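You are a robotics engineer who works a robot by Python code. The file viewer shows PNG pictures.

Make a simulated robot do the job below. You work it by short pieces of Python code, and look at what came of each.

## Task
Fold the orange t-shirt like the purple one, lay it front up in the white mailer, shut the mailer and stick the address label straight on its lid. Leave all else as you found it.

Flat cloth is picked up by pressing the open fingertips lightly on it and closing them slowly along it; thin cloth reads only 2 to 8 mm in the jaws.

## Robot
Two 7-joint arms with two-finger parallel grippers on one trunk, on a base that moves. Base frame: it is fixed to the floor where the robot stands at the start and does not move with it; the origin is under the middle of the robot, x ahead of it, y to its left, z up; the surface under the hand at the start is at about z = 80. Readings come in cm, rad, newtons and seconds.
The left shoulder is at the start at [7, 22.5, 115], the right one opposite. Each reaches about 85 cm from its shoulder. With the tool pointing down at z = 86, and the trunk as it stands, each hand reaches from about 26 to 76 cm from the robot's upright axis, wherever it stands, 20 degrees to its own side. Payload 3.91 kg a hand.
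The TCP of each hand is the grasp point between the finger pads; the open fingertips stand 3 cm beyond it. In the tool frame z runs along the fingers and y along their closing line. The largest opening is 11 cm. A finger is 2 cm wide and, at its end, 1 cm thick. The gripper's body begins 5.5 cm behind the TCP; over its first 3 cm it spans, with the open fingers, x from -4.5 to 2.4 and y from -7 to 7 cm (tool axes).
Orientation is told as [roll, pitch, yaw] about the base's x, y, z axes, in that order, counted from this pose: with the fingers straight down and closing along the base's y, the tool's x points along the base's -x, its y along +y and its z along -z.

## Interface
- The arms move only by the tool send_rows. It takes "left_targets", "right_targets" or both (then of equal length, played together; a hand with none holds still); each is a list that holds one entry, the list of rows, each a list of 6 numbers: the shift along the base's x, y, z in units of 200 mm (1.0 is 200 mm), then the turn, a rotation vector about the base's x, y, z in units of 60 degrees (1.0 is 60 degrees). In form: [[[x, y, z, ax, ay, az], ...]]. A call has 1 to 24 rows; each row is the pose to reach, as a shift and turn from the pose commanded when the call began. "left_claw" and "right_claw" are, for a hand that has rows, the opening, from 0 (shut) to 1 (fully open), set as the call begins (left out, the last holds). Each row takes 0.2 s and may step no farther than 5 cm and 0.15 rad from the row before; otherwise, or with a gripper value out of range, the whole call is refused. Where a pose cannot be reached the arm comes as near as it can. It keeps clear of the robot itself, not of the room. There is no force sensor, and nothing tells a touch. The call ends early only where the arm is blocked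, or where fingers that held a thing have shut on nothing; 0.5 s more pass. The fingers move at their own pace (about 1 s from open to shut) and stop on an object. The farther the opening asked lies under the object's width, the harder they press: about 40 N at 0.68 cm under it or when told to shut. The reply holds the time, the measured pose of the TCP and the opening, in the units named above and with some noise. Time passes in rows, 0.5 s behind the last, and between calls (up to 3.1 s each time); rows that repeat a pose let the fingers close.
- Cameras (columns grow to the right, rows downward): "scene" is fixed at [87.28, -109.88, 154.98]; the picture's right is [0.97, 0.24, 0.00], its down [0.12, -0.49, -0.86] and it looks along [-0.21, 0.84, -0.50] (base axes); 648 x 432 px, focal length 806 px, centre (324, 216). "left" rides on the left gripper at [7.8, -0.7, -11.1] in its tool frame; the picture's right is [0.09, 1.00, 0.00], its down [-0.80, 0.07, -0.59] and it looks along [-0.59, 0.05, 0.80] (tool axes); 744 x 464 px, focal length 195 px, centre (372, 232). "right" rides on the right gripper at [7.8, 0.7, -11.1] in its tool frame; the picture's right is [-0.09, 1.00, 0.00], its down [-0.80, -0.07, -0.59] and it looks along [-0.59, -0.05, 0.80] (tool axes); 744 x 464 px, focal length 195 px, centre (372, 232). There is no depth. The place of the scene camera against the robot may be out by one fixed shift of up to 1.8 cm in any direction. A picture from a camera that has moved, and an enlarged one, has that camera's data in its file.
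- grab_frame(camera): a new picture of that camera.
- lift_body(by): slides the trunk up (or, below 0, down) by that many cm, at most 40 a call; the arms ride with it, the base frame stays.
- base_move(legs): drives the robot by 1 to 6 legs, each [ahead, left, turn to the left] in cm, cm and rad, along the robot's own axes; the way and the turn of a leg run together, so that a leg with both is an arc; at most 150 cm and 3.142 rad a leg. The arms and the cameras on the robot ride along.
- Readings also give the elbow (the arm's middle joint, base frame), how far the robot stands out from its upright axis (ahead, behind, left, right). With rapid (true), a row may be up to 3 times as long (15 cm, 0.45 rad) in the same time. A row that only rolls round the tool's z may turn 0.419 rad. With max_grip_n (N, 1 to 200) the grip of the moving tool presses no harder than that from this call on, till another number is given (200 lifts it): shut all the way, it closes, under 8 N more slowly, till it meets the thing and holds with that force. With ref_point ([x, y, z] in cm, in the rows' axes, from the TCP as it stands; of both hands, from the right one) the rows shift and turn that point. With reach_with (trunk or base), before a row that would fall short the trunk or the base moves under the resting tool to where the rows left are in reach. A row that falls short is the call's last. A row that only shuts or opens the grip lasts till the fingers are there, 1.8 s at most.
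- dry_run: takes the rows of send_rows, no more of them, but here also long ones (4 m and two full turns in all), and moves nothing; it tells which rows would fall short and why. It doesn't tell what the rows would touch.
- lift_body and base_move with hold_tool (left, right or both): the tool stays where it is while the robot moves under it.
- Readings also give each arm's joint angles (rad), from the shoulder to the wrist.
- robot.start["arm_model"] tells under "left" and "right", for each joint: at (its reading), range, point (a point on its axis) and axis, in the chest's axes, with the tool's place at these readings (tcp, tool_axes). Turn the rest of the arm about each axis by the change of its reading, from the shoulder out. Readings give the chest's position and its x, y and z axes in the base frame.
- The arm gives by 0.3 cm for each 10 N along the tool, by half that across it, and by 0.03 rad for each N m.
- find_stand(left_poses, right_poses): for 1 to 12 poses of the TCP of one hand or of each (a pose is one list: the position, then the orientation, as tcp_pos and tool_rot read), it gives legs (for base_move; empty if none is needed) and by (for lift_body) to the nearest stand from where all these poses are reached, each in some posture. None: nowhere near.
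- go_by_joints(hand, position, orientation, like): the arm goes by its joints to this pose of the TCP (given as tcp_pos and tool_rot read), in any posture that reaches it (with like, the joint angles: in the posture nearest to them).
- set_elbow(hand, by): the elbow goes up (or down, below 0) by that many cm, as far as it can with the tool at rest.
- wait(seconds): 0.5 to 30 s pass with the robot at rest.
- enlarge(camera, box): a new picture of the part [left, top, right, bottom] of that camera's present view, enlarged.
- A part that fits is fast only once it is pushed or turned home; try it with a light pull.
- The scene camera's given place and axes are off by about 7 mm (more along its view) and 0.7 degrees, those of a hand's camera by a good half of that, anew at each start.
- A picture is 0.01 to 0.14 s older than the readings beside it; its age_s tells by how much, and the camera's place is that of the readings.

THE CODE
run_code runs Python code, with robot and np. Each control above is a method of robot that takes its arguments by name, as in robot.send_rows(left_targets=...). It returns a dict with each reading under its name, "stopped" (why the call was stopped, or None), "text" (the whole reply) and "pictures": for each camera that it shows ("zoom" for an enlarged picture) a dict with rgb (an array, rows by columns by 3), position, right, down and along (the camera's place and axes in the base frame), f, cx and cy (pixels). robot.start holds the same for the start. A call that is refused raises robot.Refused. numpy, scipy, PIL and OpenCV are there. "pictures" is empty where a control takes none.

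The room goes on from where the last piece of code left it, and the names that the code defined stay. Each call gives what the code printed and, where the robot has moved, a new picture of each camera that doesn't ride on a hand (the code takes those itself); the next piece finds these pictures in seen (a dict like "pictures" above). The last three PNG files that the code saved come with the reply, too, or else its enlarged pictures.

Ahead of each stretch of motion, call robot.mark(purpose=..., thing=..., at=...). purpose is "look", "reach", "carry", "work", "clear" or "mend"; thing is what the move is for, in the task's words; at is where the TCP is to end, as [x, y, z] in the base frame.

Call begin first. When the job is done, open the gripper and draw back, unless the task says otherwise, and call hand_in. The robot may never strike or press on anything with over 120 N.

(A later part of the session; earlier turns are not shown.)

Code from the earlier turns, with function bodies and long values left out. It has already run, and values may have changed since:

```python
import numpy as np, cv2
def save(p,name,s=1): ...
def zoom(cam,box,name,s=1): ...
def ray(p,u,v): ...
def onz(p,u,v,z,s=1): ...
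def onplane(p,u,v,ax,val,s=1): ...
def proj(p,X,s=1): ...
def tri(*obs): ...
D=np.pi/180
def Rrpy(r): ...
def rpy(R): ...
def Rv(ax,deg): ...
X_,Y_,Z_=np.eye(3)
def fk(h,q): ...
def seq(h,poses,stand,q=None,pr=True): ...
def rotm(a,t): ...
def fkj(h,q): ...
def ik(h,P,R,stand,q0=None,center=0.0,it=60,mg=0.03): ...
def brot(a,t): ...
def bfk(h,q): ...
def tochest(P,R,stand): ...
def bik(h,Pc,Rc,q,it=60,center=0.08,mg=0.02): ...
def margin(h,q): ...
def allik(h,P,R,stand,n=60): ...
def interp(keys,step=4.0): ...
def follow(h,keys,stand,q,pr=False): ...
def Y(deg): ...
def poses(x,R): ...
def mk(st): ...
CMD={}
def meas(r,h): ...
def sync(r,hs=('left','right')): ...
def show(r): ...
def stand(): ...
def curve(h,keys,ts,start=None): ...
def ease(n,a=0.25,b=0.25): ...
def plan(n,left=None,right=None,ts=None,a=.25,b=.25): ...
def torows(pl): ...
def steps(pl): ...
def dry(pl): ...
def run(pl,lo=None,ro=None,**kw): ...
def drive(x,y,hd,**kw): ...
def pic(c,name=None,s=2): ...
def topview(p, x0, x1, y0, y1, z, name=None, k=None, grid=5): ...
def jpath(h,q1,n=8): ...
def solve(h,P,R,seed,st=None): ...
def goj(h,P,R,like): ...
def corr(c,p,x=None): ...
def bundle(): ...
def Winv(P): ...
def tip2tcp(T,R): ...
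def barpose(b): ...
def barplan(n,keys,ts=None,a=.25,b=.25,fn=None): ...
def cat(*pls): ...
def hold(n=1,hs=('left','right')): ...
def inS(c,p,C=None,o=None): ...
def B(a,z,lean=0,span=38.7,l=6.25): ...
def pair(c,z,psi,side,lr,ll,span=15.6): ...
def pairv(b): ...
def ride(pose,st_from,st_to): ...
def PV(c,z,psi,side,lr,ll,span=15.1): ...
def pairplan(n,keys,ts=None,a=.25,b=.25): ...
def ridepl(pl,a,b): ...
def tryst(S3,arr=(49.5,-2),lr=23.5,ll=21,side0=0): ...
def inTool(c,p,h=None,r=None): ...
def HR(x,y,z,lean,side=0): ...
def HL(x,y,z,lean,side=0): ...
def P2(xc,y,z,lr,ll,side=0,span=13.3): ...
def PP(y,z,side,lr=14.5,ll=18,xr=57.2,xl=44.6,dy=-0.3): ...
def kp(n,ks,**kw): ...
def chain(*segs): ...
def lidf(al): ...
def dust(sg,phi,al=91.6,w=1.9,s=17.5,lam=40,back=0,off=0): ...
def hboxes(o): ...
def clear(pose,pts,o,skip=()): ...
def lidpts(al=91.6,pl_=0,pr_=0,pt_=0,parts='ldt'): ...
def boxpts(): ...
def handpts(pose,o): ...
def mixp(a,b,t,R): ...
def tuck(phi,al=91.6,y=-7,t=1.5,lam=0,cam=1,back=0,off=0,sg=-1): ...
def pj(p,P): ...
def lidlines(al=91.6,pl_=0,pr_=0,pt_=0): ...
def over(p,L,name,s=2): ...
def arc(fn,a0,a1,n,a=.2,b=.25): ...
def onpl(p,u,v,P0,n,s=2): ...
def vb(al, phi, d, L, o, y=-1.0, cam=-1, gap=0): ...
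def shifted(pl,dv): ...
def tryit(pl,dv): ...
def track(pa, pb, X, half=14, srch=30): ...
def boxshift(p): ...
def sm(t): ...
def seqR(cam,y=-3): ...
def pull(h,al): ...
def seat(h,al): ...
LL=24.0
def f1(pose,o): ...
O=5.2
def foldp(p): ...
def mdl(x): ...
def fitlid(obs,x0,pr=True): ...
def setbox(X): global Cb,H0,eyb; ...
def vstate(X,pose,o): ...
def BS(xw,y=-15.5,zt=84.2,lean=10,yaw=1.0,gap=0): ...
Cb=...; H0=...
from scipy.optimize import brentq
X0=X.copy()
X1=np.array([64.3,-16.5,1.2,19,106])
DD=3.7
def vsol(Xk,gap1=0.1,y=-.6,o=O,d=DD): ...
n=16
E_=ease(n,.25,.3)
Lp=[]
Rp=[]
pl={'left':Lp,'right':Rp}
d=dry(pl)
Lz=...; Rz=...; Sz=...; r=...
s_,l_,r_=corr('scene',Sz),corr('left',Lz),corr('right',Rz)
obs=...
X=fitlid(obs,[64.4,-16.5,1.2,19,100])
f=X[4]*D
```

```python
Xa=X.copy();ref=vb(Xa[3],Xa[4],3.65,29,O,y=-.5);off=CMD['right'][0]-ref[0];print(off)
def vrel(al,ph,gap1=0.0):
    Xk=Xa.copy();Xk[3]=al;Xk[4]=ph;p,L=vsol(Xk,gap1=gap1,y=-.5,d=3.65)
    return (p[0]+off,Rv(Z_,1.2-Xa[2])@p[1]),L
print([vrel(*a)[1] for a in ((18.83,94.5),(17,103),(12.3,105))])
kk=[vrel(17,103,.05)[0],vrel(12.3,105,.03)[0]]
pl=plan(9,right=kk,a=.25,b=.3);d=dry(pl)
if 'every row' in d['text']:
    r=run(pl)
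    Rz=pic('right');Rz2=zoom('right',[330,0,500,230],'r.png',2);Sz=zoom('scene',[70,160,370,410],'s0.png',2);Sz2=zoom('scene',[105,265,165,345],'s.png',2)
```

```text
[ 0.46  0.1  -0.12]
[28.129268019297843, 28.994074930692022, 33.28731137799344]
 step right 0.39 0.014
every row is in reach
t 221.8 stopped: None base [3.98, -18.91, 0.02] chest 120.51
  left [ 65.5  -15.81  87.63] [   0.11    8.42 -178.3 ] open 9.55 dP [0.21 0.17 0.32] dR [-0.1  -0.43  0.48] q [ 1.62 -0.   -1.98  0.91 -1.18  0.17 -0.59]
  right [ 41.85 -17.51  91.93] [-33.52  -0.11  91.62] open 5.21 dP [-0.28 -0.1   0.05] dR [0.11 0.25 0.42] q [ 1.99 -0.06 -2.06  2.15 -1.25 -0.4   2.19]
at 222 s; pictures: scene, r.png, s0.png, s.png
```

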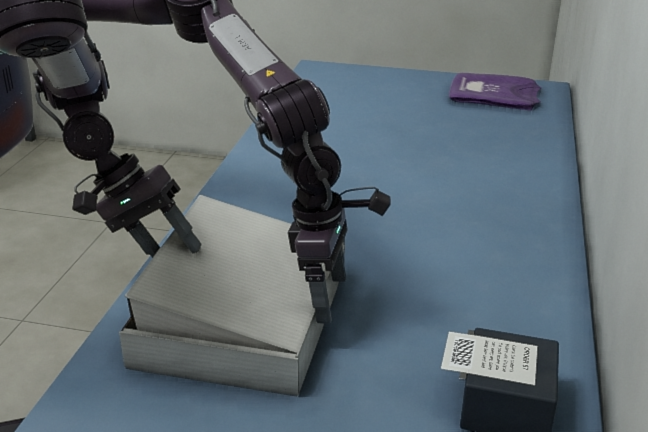

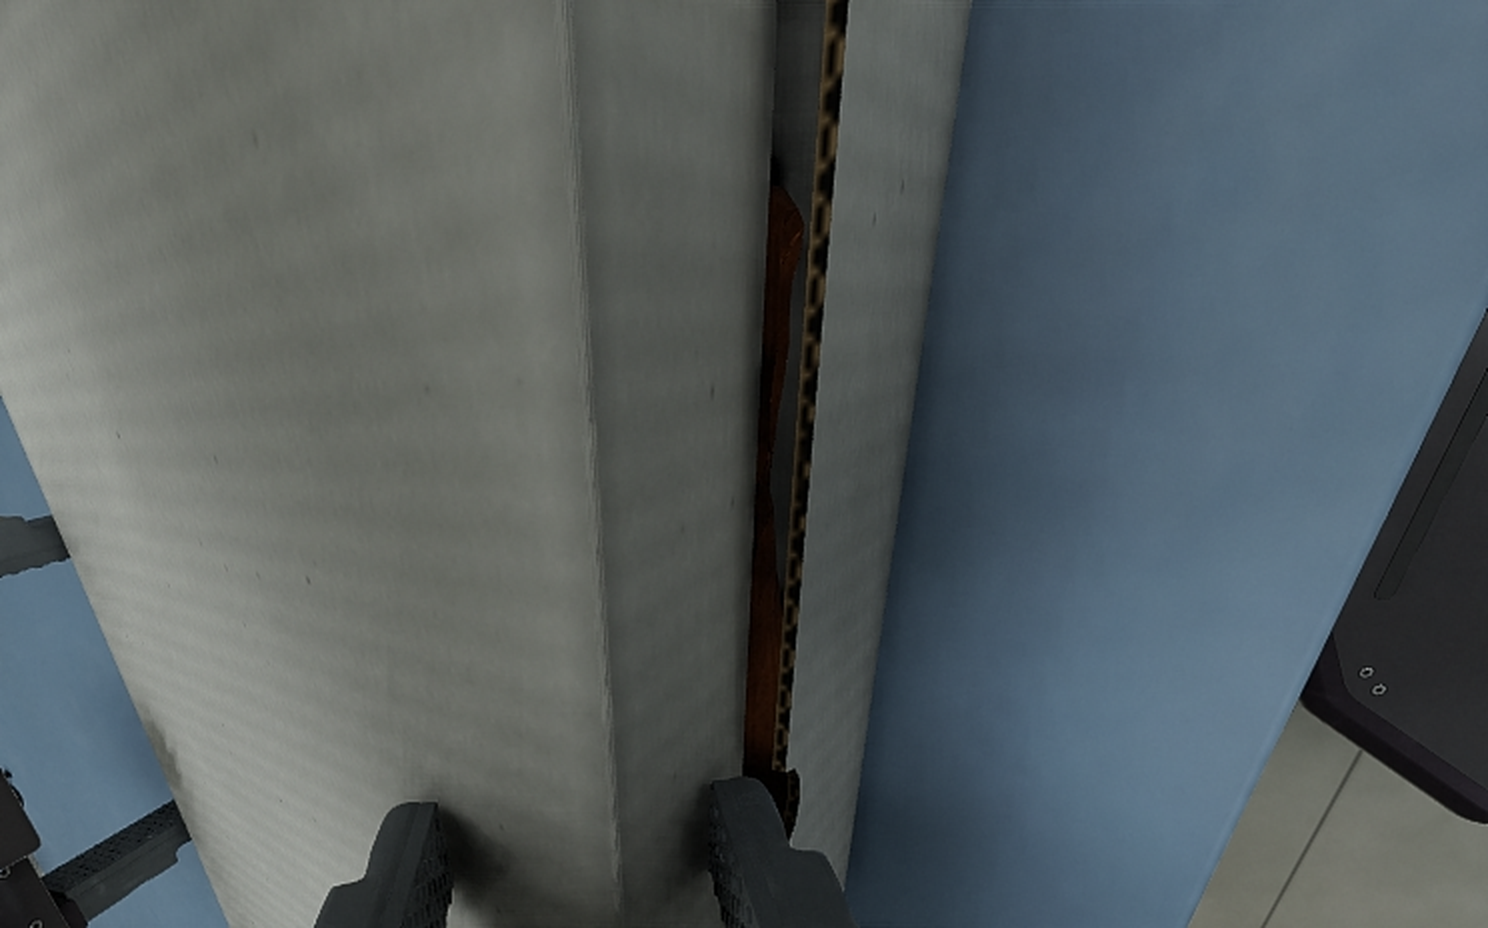

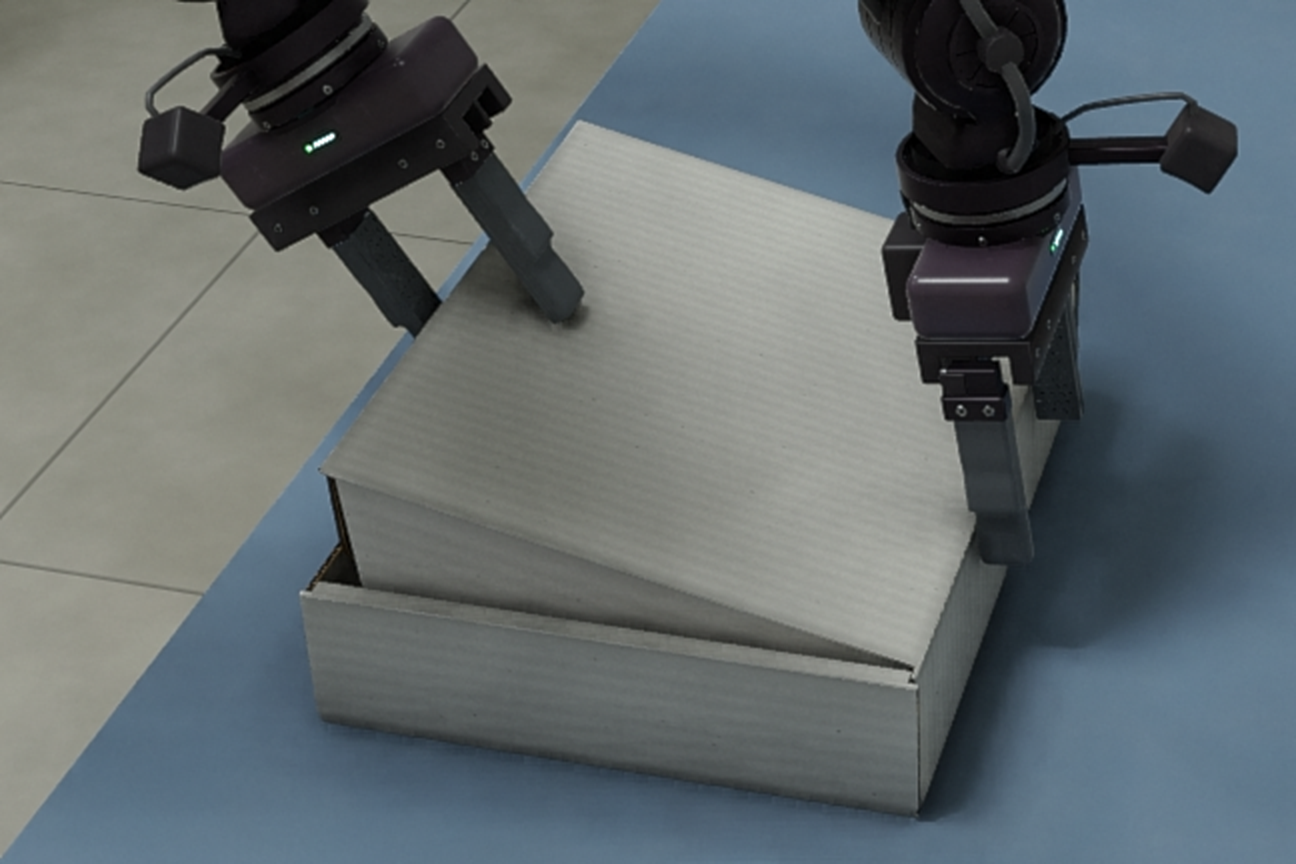

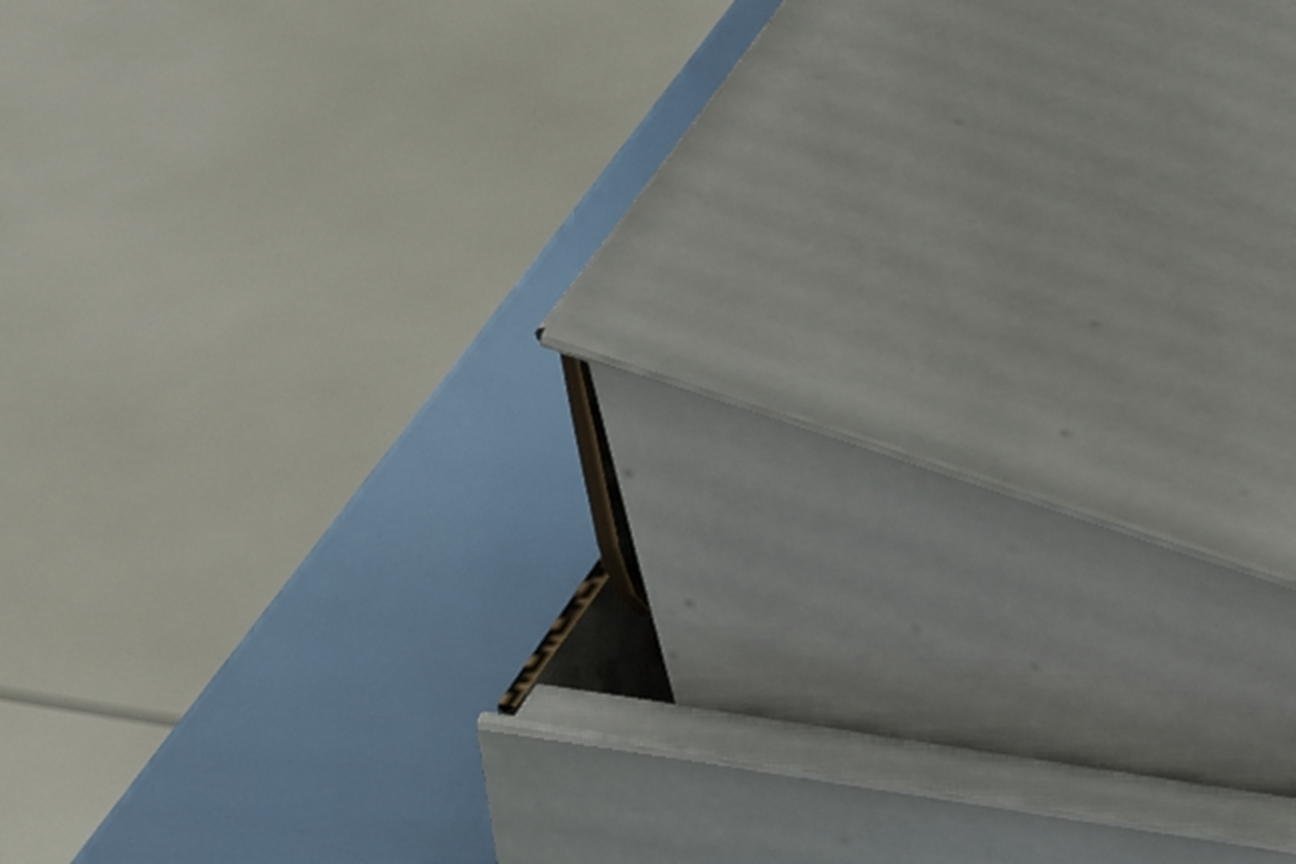

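```python
pA,LA=vrel(10.4,104.5,.03);print(LA)
Xk=Xa.copy();Xk[0]-=.1;setbox(Xk)
a1=f1(pA,O)[0];print(a1-H0)
def topf(al,L,s=20.2,dz=0):
    es,en,ey=lidf(al);T1=H0+s*es-(.15+dz)*en+((a1-H0)@ey)*ey
    R=Rv(Z_,1.2)@Rv(Y_,-L)@Y(90);n=R[:,1]*np.sign(R[:,1]@X_)
    return tip2tcp(T1-n*O/2,R)
es,en,ey=lidf(10.4);s1=(a1-H0)@es;g1=-(a1-H0)@en-.15;print(s1,g1)
kk=[pA,topf(9.8,24,s1,g1),topf(6,14,s1,g1),topf(0,6,s1,-.28)]
pl=plan(16,right=kk,a=.15,b=.3)
for p in pl['right']:
    T=p[0]+3*p[1][:,2];n=p[1][:,1]*np.sign(p[1][:,1]@X_);b=(T-n*O/2-H0)@Cb;c=(T-n*(O/2+1)-H0)@Cb;print((-b[0]).round(2),b[2].round(2),'|',(-c[0]).round(2),c[2].round(2))
d=dry(pl)
```

```text
35.77044110576149
[-18.68  -1.05   3.6 ]
19.050394511488797 0.011845117449070797
22.91 0.96 | 23.73 0.39
22.97 0.57 | 23.79 -0.01
23.11 0.68 | 23.95 0.14
23.22 0.86 | 24.08 0.36
23.32 1.06 | 24.2 0.59
23.42 1.23 | 24.32 0.8
23.53 1.3 | 24.45 0.9
23.65 1.27 | 24.59 0.92
23.77 1.18 | 24.72 0.86
23.88 1.04 | 24.84 0.76
23.99 0.87 | 24.96 0.64
24.07 0.57 | 25.05 0.37
24.14 0.13 | 25.13 -0.03
24.19 -0.28 | 25.18 -0.41
24.21 -0.57 | 25.21 -0.68
24.22 -0.67 | 25.22 -0.78
 step right 0.51 0.041
every row is in reach
at 222 s; pictures: scene
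```

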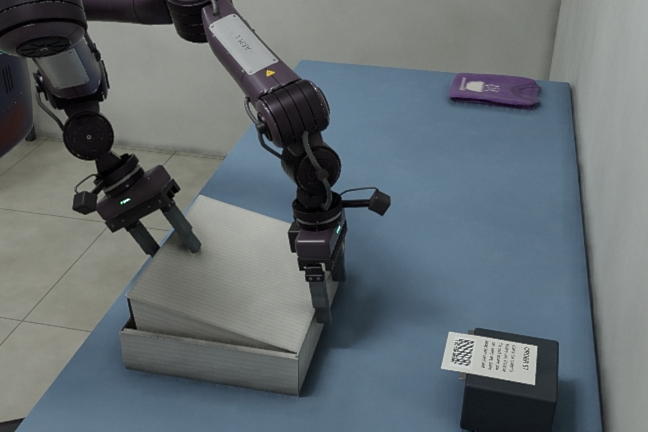

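```python
pl=plan(9,right=[pA,topf(10.0,25,s1,g1),topf(9.6,15,s1,g1)],a=.25,b=.25);d=dry(pl)
if 'every row' in d['text']:
    r=run(pl)
    Rz2=zoom('right',[330,0,500,230],'r.png',2);Sz2=zoom('scene',[105,265,165,345],'s.png',2)
```

```text
step right 0.53 0.054
every row is in reach
t 223.9 stopped: None base [3.98, -18.91, 0.02] chest 120.54
  left [ 65.43 -15.82  87.6 ] [   0.11    8.31 -178.3 ] open 9.55 dP [0.14 0.16 0.29] dR [-0.11 -0.31  0.48] q [ 1.62  0.   -1.98  0.92 -1.18  0.17 -0.59]
  right [ 42.39 -17.51  92.24] [-15.18  -0.17  91.5 ] open 5.18 dP [-0.06 -0.1   0.08] dR [ 0.18 -0.18  0.3 ] q [ 1.96  0.13 -2.    2.05 -1.14 -0.07  1.87]
at 224 s; pictures: scene, r.png, s.png
```

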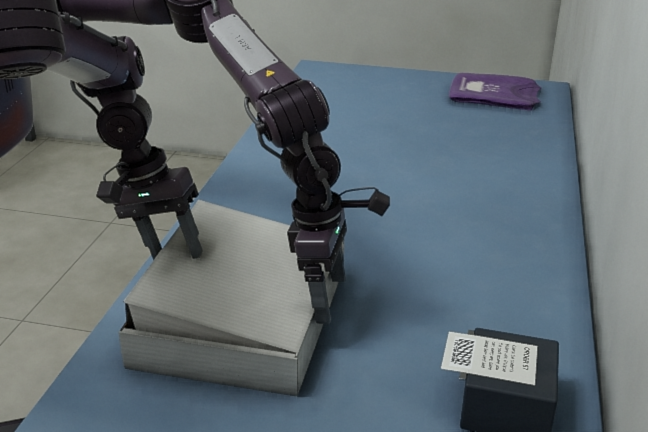

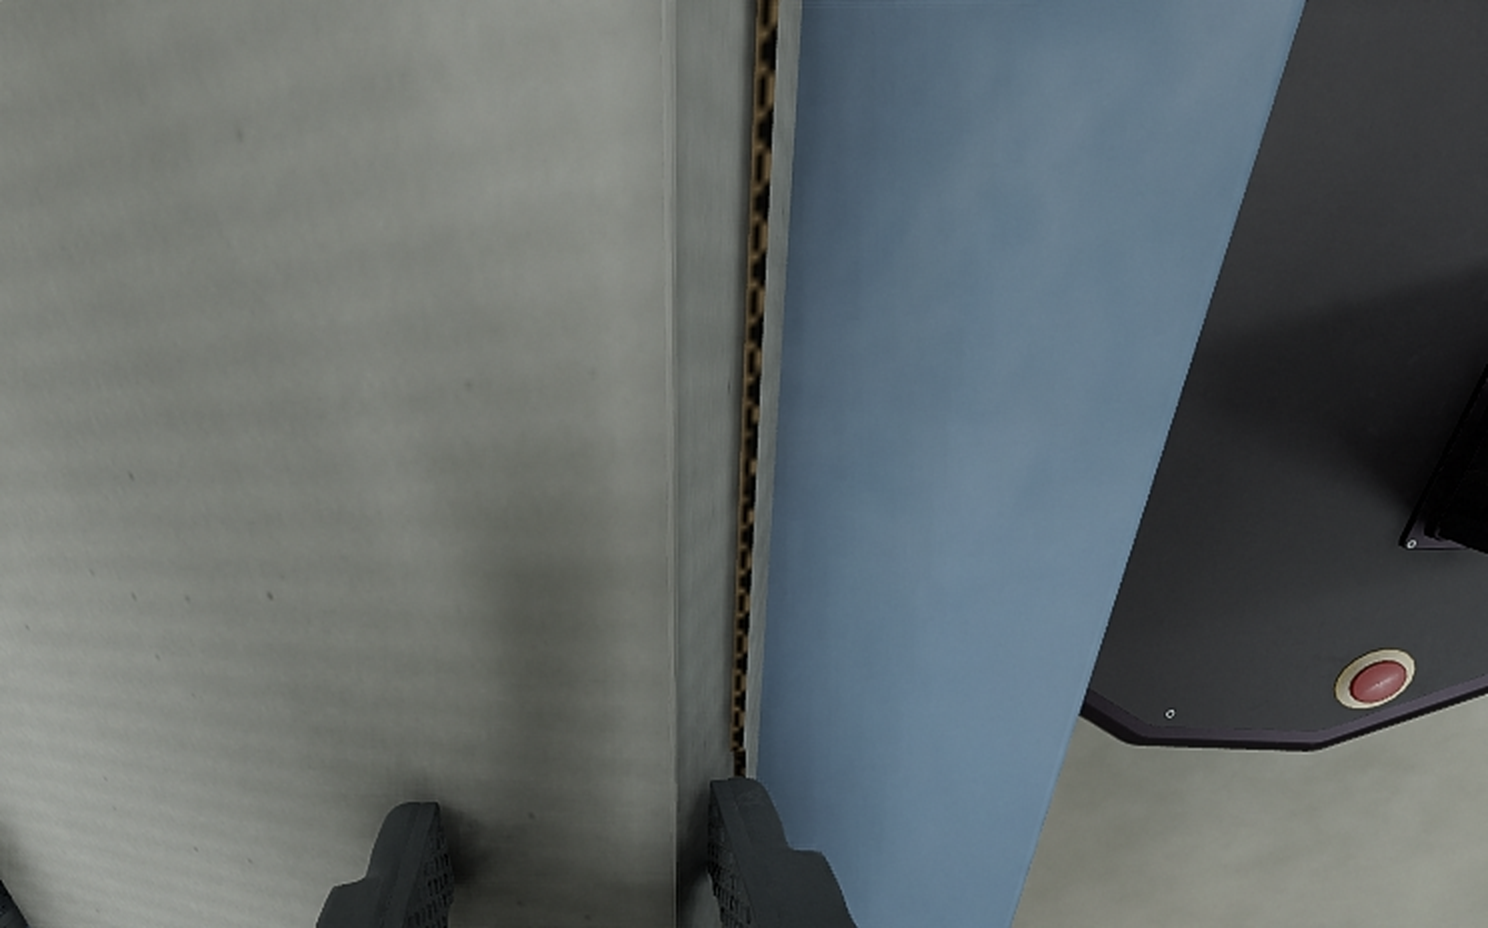

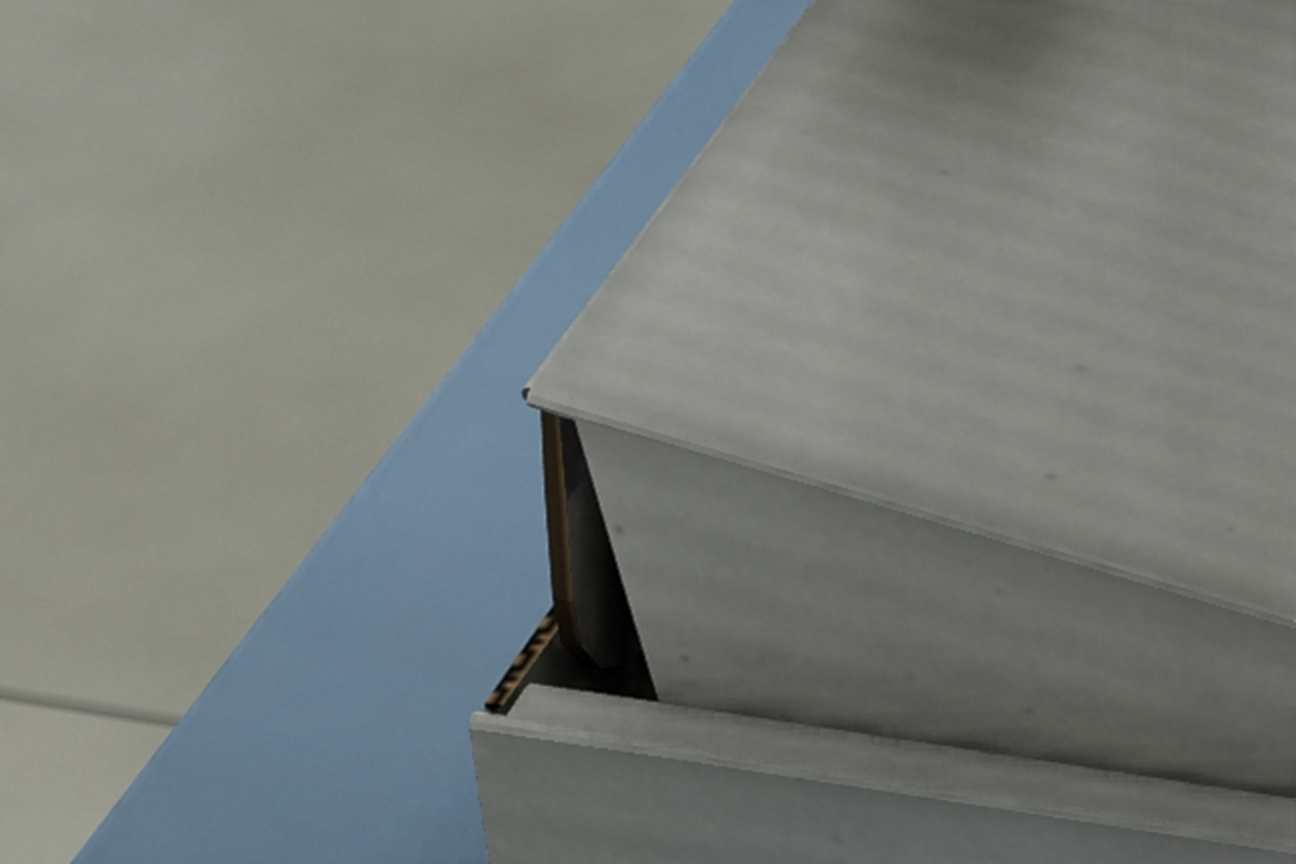

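```python
O=7.2
kk=[topf(8.5,13,s1,g1),topf(4,8,s1+.1,g1),topf(0,4,s1+.2,-.25)]
pl=cat(plan(11,right=kk,a=.2,b=.35),{'right':[kk[-1]]});d=dry(pl)
if 'every row' in d['text']:
    robot.mark(purpose='work',thing='lid of the white mailer',at=[float(v) for v in kk[-1][0]])
    r=run(pl,ro=O)
    Rz=pic('right','r.png');Sz=zoom('scene',[70,180,370,410],'s0.png',2);Sz2=zoom('scene',[105,290,165,360],'s.png',2)
```

```text
step right 0.61 0.022
every row is in reach
t 226.3 stopped: None base [3.98, -18.91, 0.02] chest 120.47
  left [ 65.19 -15.84  87.35] [   0.11    8.08 -178.82] open 9.55 dP [-0.1   0.14  0.04] dR [-0.11 -0.08 -0.04] q [ 1.62  0.01 -1.98  0.93 -1.18  0.17 -0.6 ]
  right [ 41.46 -17.56  89.34] [-4.41 -0.11 91.27] open 7.17 dP [ 0.02 -0.12  0.1 ] dR [ 0.12 -0.41  0.07] q [ 1.89  0.14 -2.03  1.95 -1.09  0.07  1.76]
at 226 s; pictures: scene, r.png, s0.png, s.png
```

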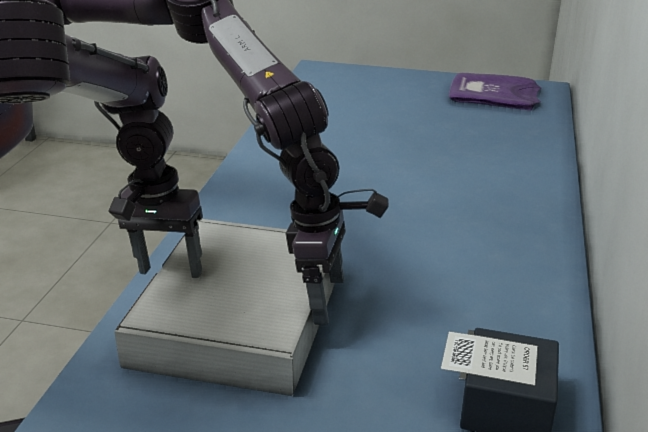

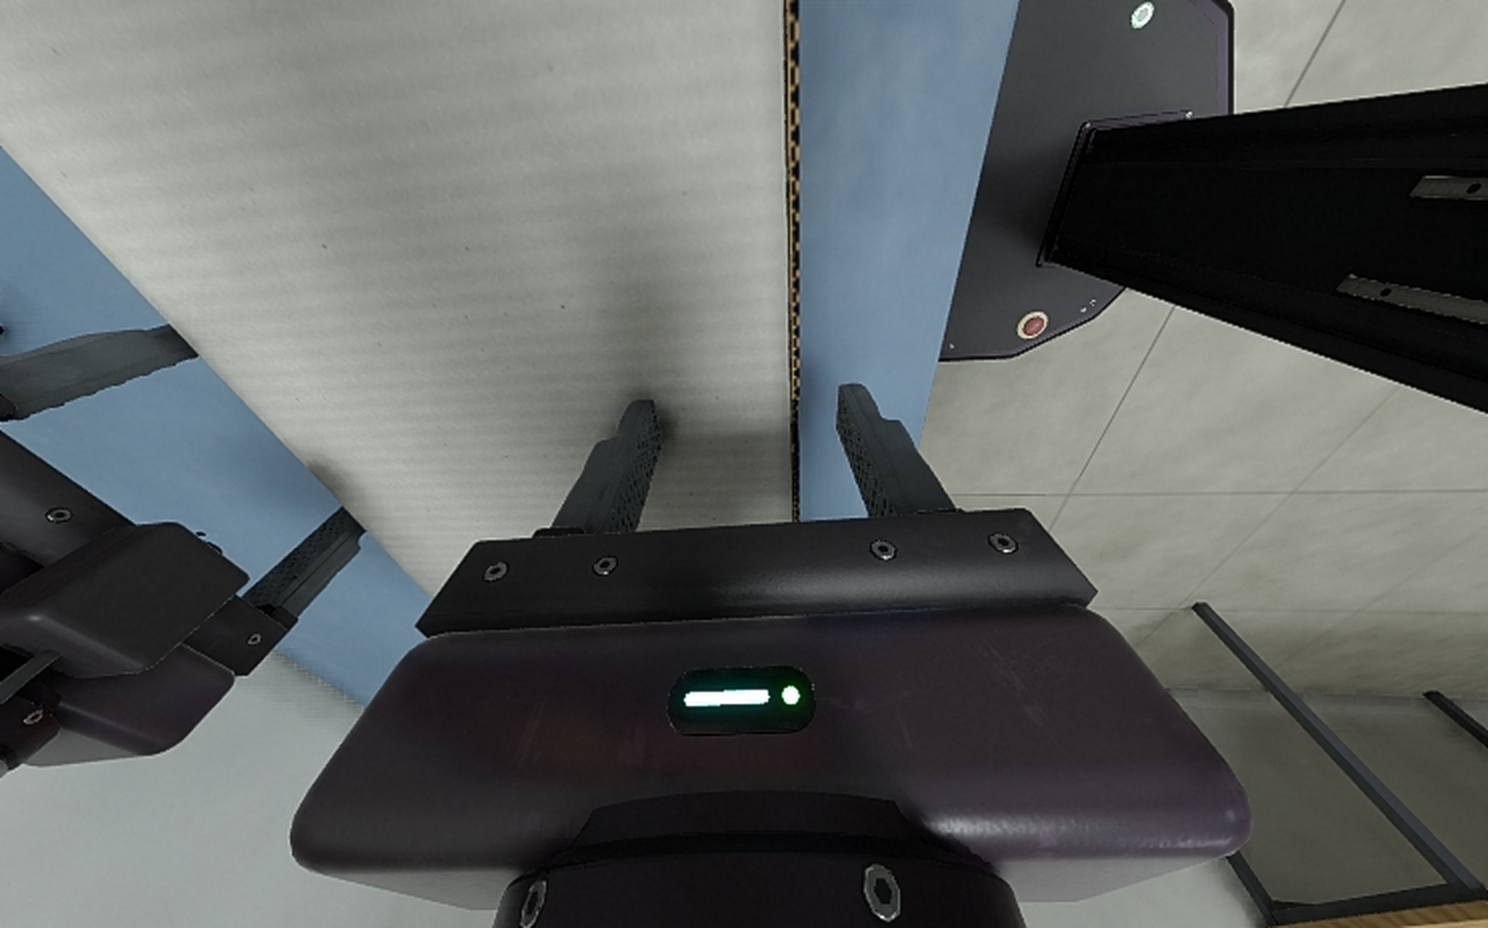

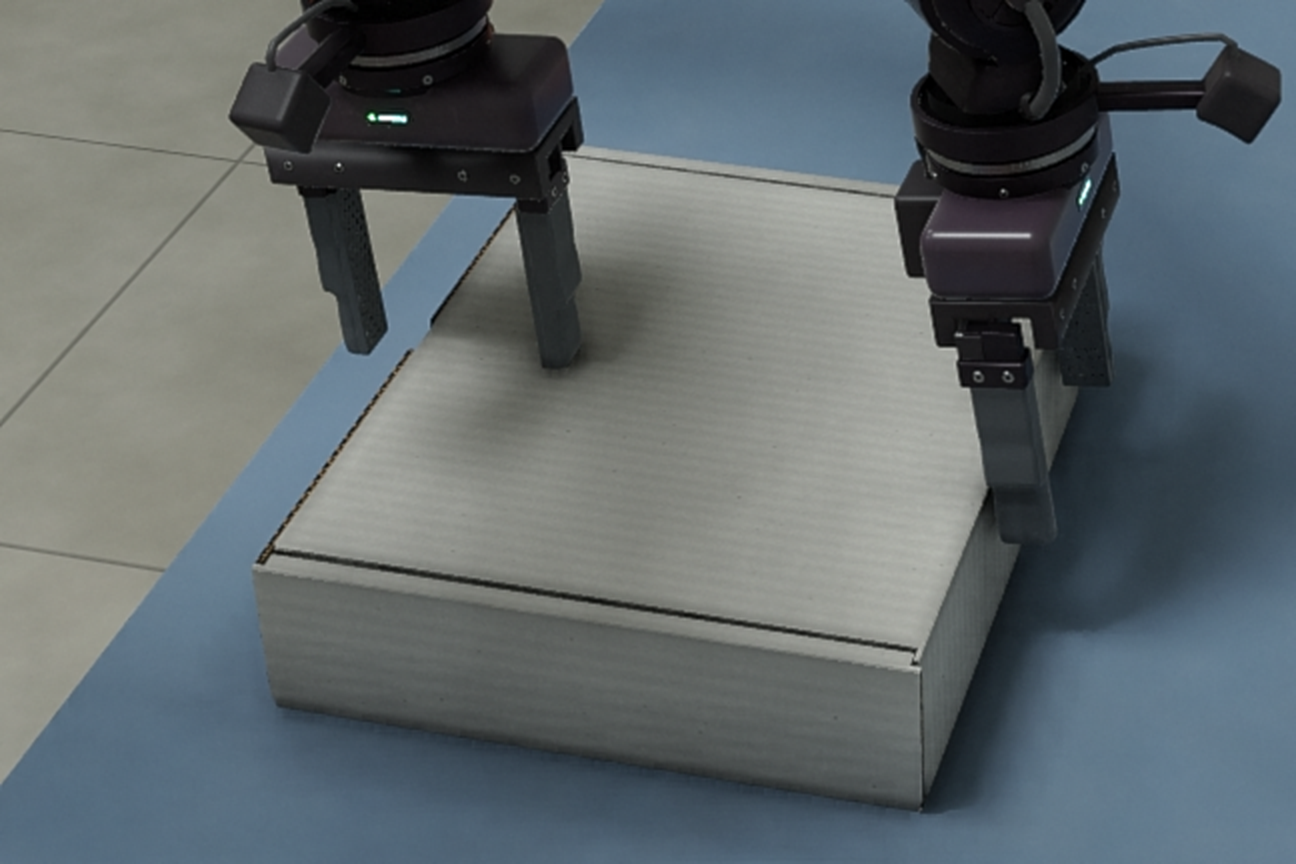

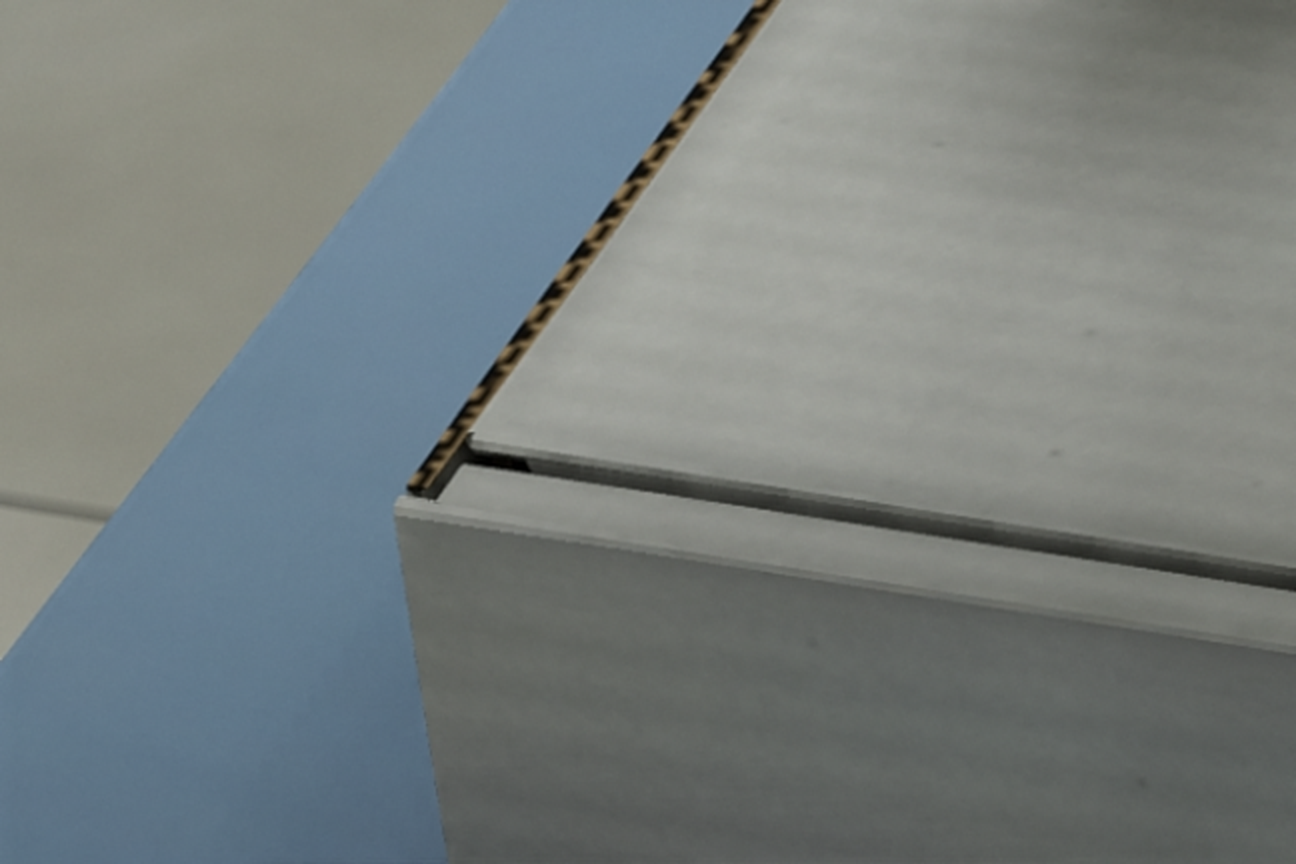

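```python
def LP_(T,L,yaw=0,roll=0): return tip2tcp(T,Rv(Z_,yaw)@Rv(X_,roll)@Rv(Y_,-L)@Y(90))
LE=np.array([83.27,-26.23,87.5])
parkL=tip2tcp((63,4,101),Rv(Y_,-18)@Y(178))
upL=(CMD['left'][0]+np.array([1.5,1,7]),CMD['left'][1])
for Lp_ in (70,62):
  for Lq in (50,56,62,68):
    Rk=[(CMD['right'][0]+np.array([1,-1,7]),CMD['right'][1]),LP_((62,-25,97),40),LP_(LE+(-2.5,0,1.6),Lp_,-1.2),LP_(LE+(2,0,.1),Lp_,-1.2),LP_(LE+(-2,0,8),Lp_,-1.2),LP_((66,-21,99),Lq),LP_((50,-16.5,95),Lq,1.2),LP_((48.4,-16.5,87.9),Lq,1.2),LP_((44.5,-16.5,90.5),Lq,1.2)]
    Lk=[upL]+[parkL]*6+[tip2tcp((55.5,-16.5,86.5),Rv(Y_,-5)@Y(180))]*2
    print(Lp_,Lq,robot.dry_run(**torows({'left':Lk,'right':Rk}))['text'][:420])
```

```text
70 50 right hand would fall short: row 9 (row 9: the arm would meet the robot's body; short by 0.6 cm and 0.0 rad; the last pose is in reach with the trunk moved by 5.0 cm; with reach_with the robot looks for a place from which the rows are in reach)
70 56 right hand would fall short: row 8, 9 (row 8: the arm would meet the robot's body; short by 2.0 cm and 0.0 rad; the last pose is in reach with the trunk moved by 5.0 cm; with reach_with the robot looks for a place from which the rows are in reach)
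70 62 right hand would fall short: row 7 (row 7: the arm would meet the robot's body; short by 0.9 cm and 0.0 rad; another posture of the arm reaches the last pose; with reach_with the robot looks for a place from which the rows are in reach)
70 68 every row is in reach
62 50 right hand would fall short: row 9 (row 9: the arm would meet the robot's body; short by 0.7 cm and 0.0 rad; the last pose is in reach with the trunk moved by 5.0 cm; with reach_with the robot looks for a place from which the rows are in reach)
62 56 right hand would fall short: row 8, 9 (row 8: the arm would meet the robot's body; short by 2.0 cm and 0.0 rad; the last pose is in reach with the trunk moved by 5.0 cm; with reach_with the robot looks for a place from which the rows are in reach)
62 62 right hand would fall short: row 7, 8, 9 (row 7: the arm would meet the robot's body; short by 1.9 cm and 0.0 rad; another posture of the arm reaches the last pose; with reach_with the robot looks for a place from which the rows are in reach)
62 68 every row is in reach
at 226 s; pictures: scene
```

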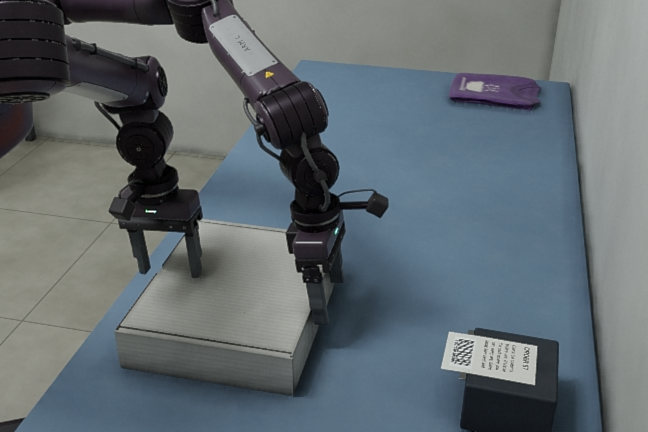

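```python
def closedpts():
    g=np.array([(x,y,0) for x in np.linspace(-24.4,.1,36) for y in np.linspace(-15.4,15.4,40)]);return np.vstack([H0+g@Cb.T,boxpts()])
DP=np.array([(x,y,z) for x in np.linspace(86.4,97.5,12) for y in np.linspace(-32.3,-20.3,13) for z in (80,82,84,86,87.4)]+[(85.65,y,z) for y in np.linspace(-31.2,-21.3,15) for z in (87,87.4)])
CP=np.vstack([closedpts(),DP])
LPk=68
pre=LP_(LE+(-1.3,0,1.0),LPk,-1.2)
kR=[(CMD['right'][0]+np.array([1.5,-1,6]),Rv(Y_,-6)@CMD['right'][1]),LP_((58,-24,98.5),35,0),LP_((75,-26.2,95.5),60,-1),pre]
kL=[(CMD['left'][0]+np.array([1.3,1.5,6.5]),CMD['left'][1]),tip2tcp((66,-3,99),Rv(Y_,-14)@Y(180)),tip2tcp((62,5,101),Rv(Y_,-18)@Y(178)),tip2tcp((61.5,5.5,101),Rv(Y_,-18)@Y(178))]
pl=plan(22,left=kL,right=kR,a=.2,b=.3)
print([(clear(p,CP,3),clear(p,handpts(q,9.5),3)[0],clear(q,CP,9.5)[0]) for p,q in zip(pl['right'],pl['left'])])
print(clear(LP_(LE+(1.9,0,0),LPk,-1.2),CP,3),clear(LP_(LE+(1.9,0,0),LPk,-1.2),CP,0))
d=dry(pl)
```

```text
[((0.0, 'tip+'), 10.5, -0.0), ((1.4, 'tip+'), 10.8, 0.6), ((3.3, 'tip+'), 11.1, 2.1), ((5.1, 'tip+'), 10.9, 4.2), ((6.5, 'tip+'), 10.0, 6.0), ((7.8, 'tip+'), 8.8, 7.7), ((8.9, 'tip+'), 8.0, 9.3), ((9.8, 'tip+'), 9.1, 10.6), ((10.3, 'tip+'), 10.0, 11.6), ((10.5, 'tip+'), 10.3, 12.3), ((10.2, 'tip+'), 11.3, 12.7), ((9.8, 'tip+'), 13.2, 13.2), ((9.2, 'tip+'), 15.1, 13.5), ((9.2, 'tip+'), 16.8, 13.8), ((8.6, 'hous'), 18.1, 14.0), ((7.0, 'hous'), 18.9, 14.0), ((5.5, 'hous'), 19.1, 14.0), ((4.4, 'hous'), 19.2, 14.0), ((3.2, 'hous'), 19.3, 14.0), ((2.1, 'hous'), 19.4, 14.1), ((1.4, 'hous'), 19.6, 14.1), ((1.3, 'hous'), 19.6, 14.1)]
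(1.4, 'tip+') (0.5, 'tip-')
 step left 2.83 0.019
 step right 3.16 0.077
every row is in reach
at 226 s; pictures: scene
```

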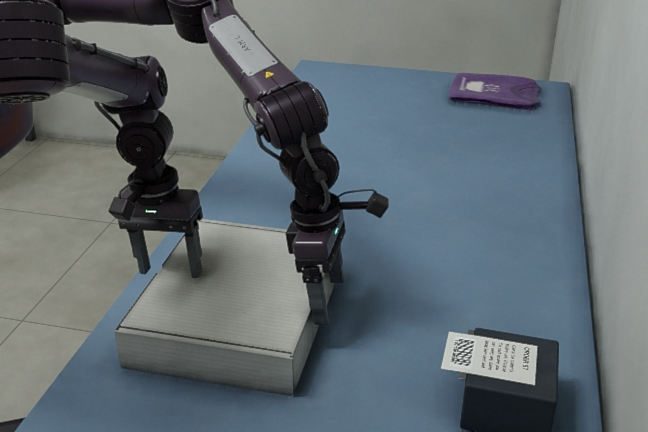

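```python
robot.mark(purpose='reach',thing='address label',at=[float(v) for v in LP_(LE+(1.9,0,0),LPk,-1.2)[0]])
r=run(pl,ro=4.4)
Rz=pic('right','r.png');Lz=pic('left','l.png');Sz=zoom('scene',[380,290,580,432],'s.png',2)
```

```text
t 231.9 stopped: None base [3.98, -18.91, 0.02] chest 120.56
  left [ 60.62   5.47 103.88] [ -0.57  17.99 177.79] open 9.55 dP [ 0.05 -0.03  0.03] dR [-0.07  0.   -0.13] q [ 2.08  0.78 -2.    1.69 -1.26  0.11 -0.73]
  right [ 79.22 -26.34  89.53] [-67.9   -0.11  88.92] open 4.38 dP [ 0.03 -0.17 -0.09] dR [0.12 0.1  0.12] q [ 1.54  0.24 -2.23  1.17 -0.22 -0.78  0.81]
at 232 s; pictures: scene, r.png, l.png, s.png
```

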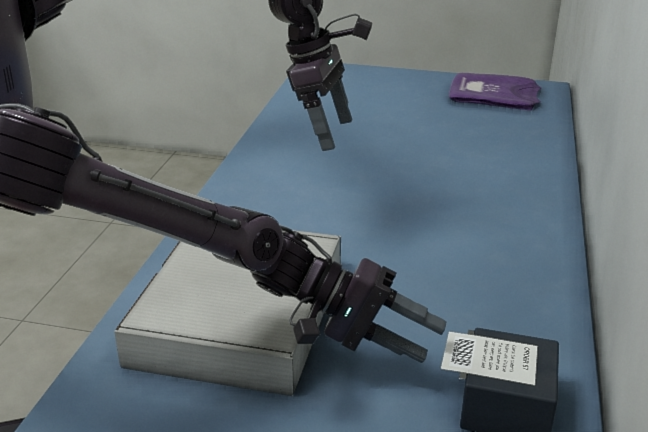

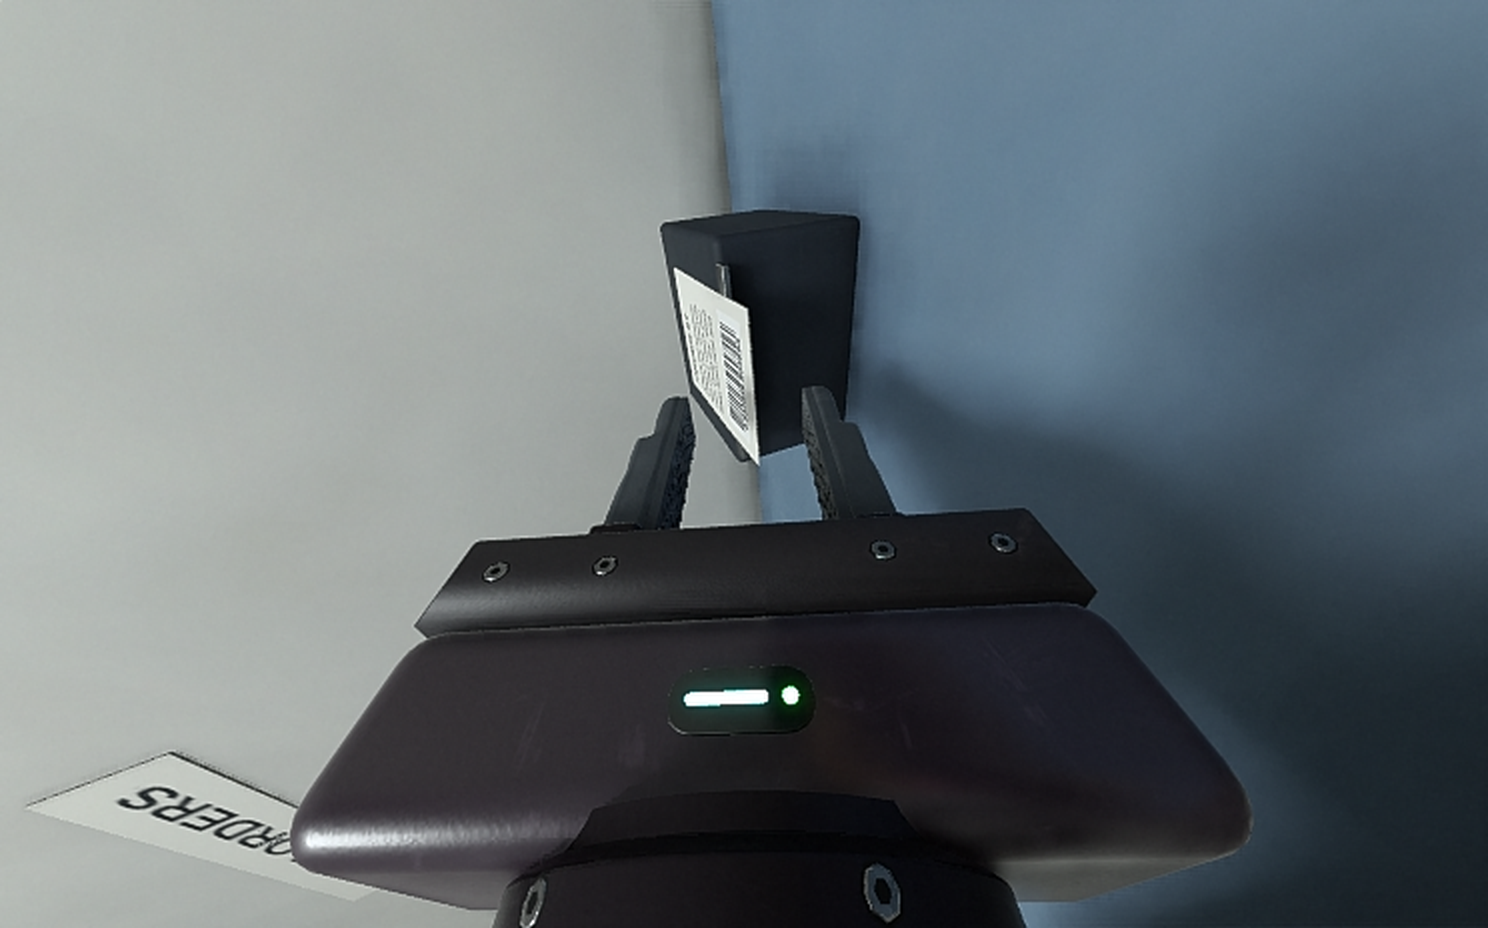

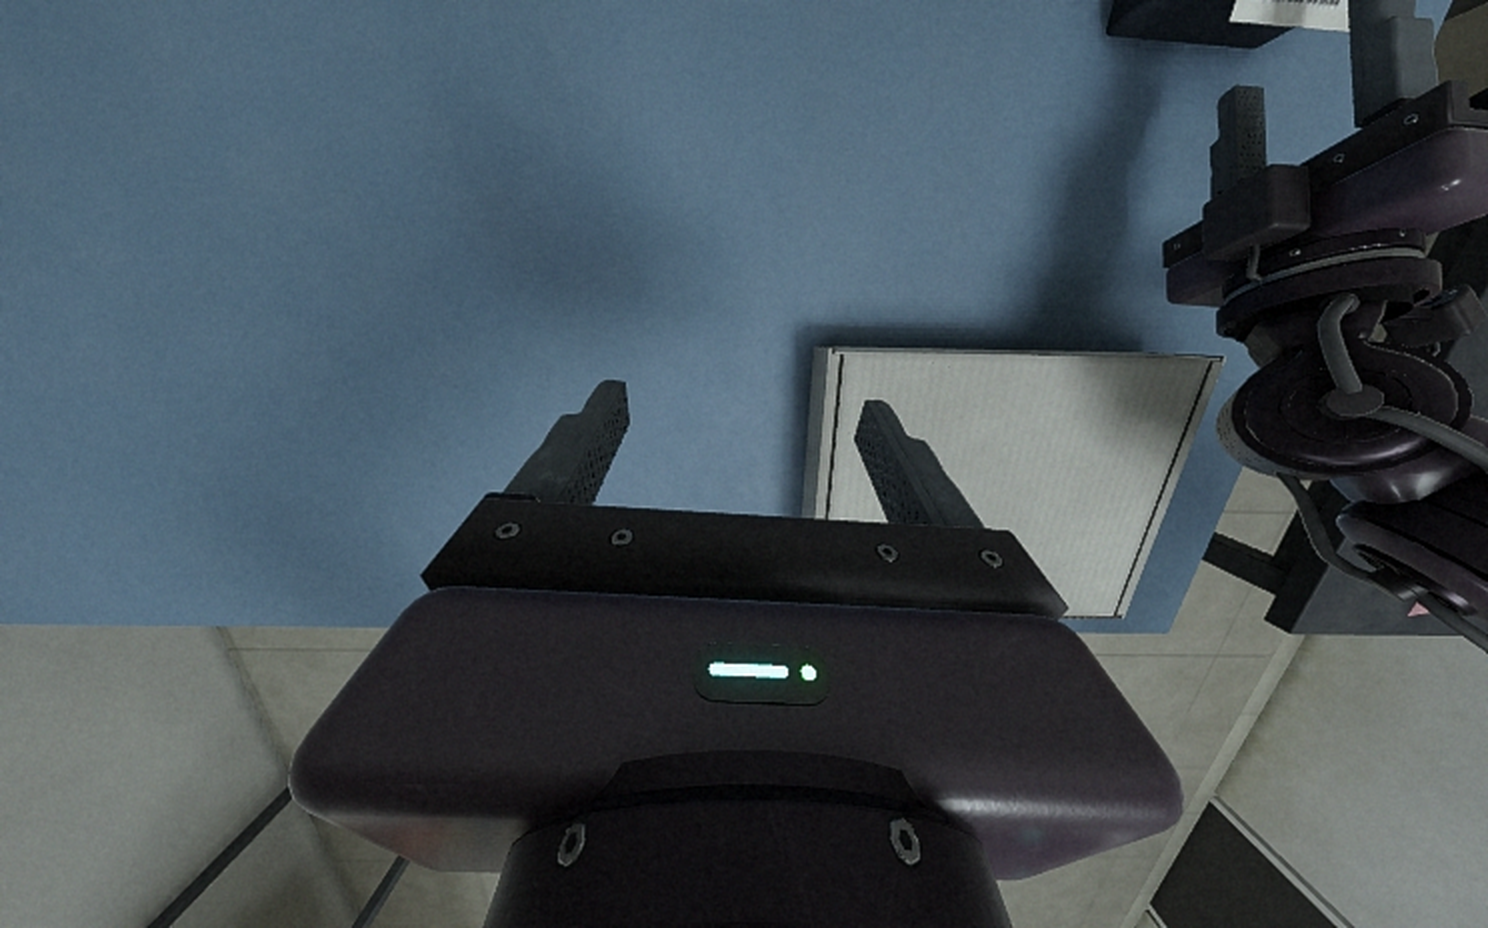

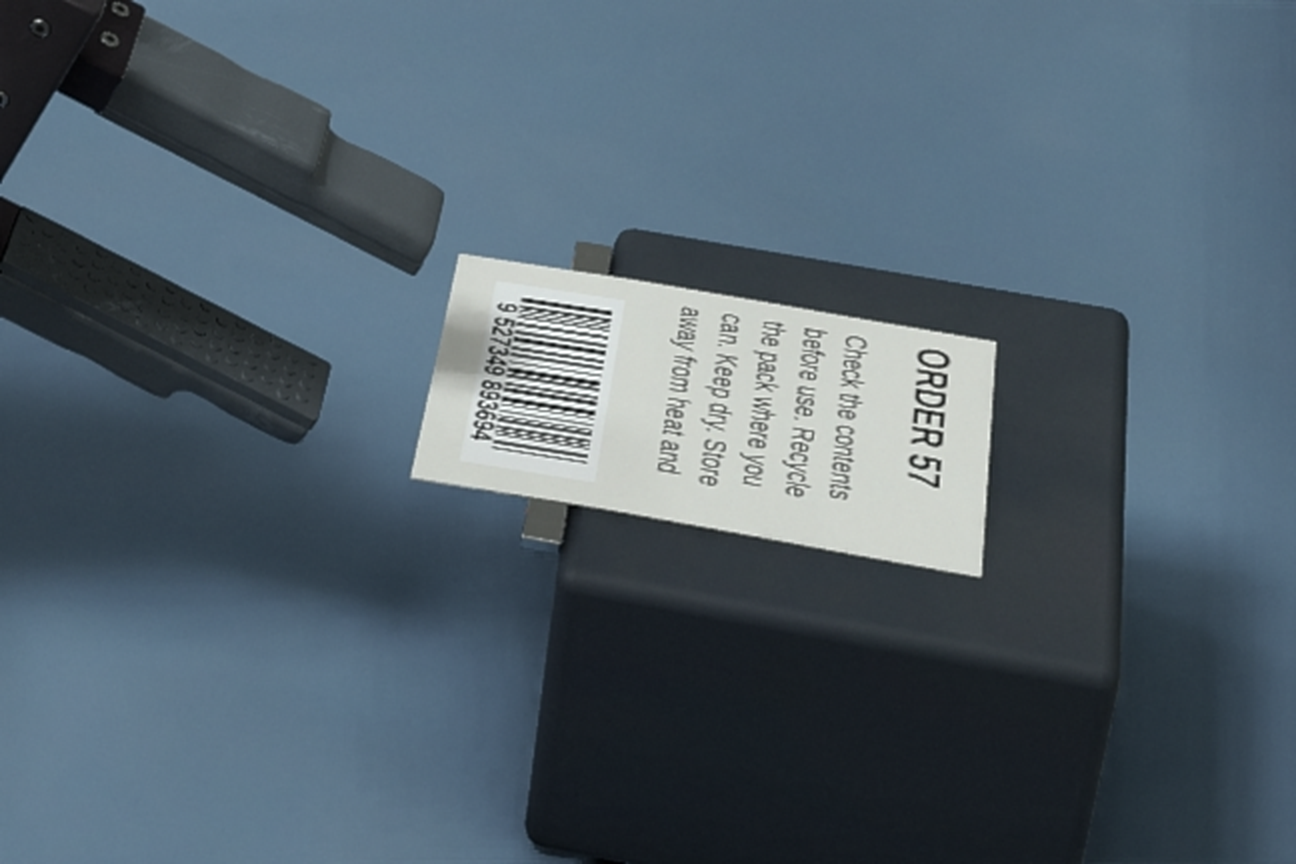

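```python
Rz2=zoom('right',[315,115,435,245],'r.png',2);Sz2=zoom('scene',[105,290,165,360],'s.png',2)
```

```text
at 232 s; pictures: r.png, s.png
```

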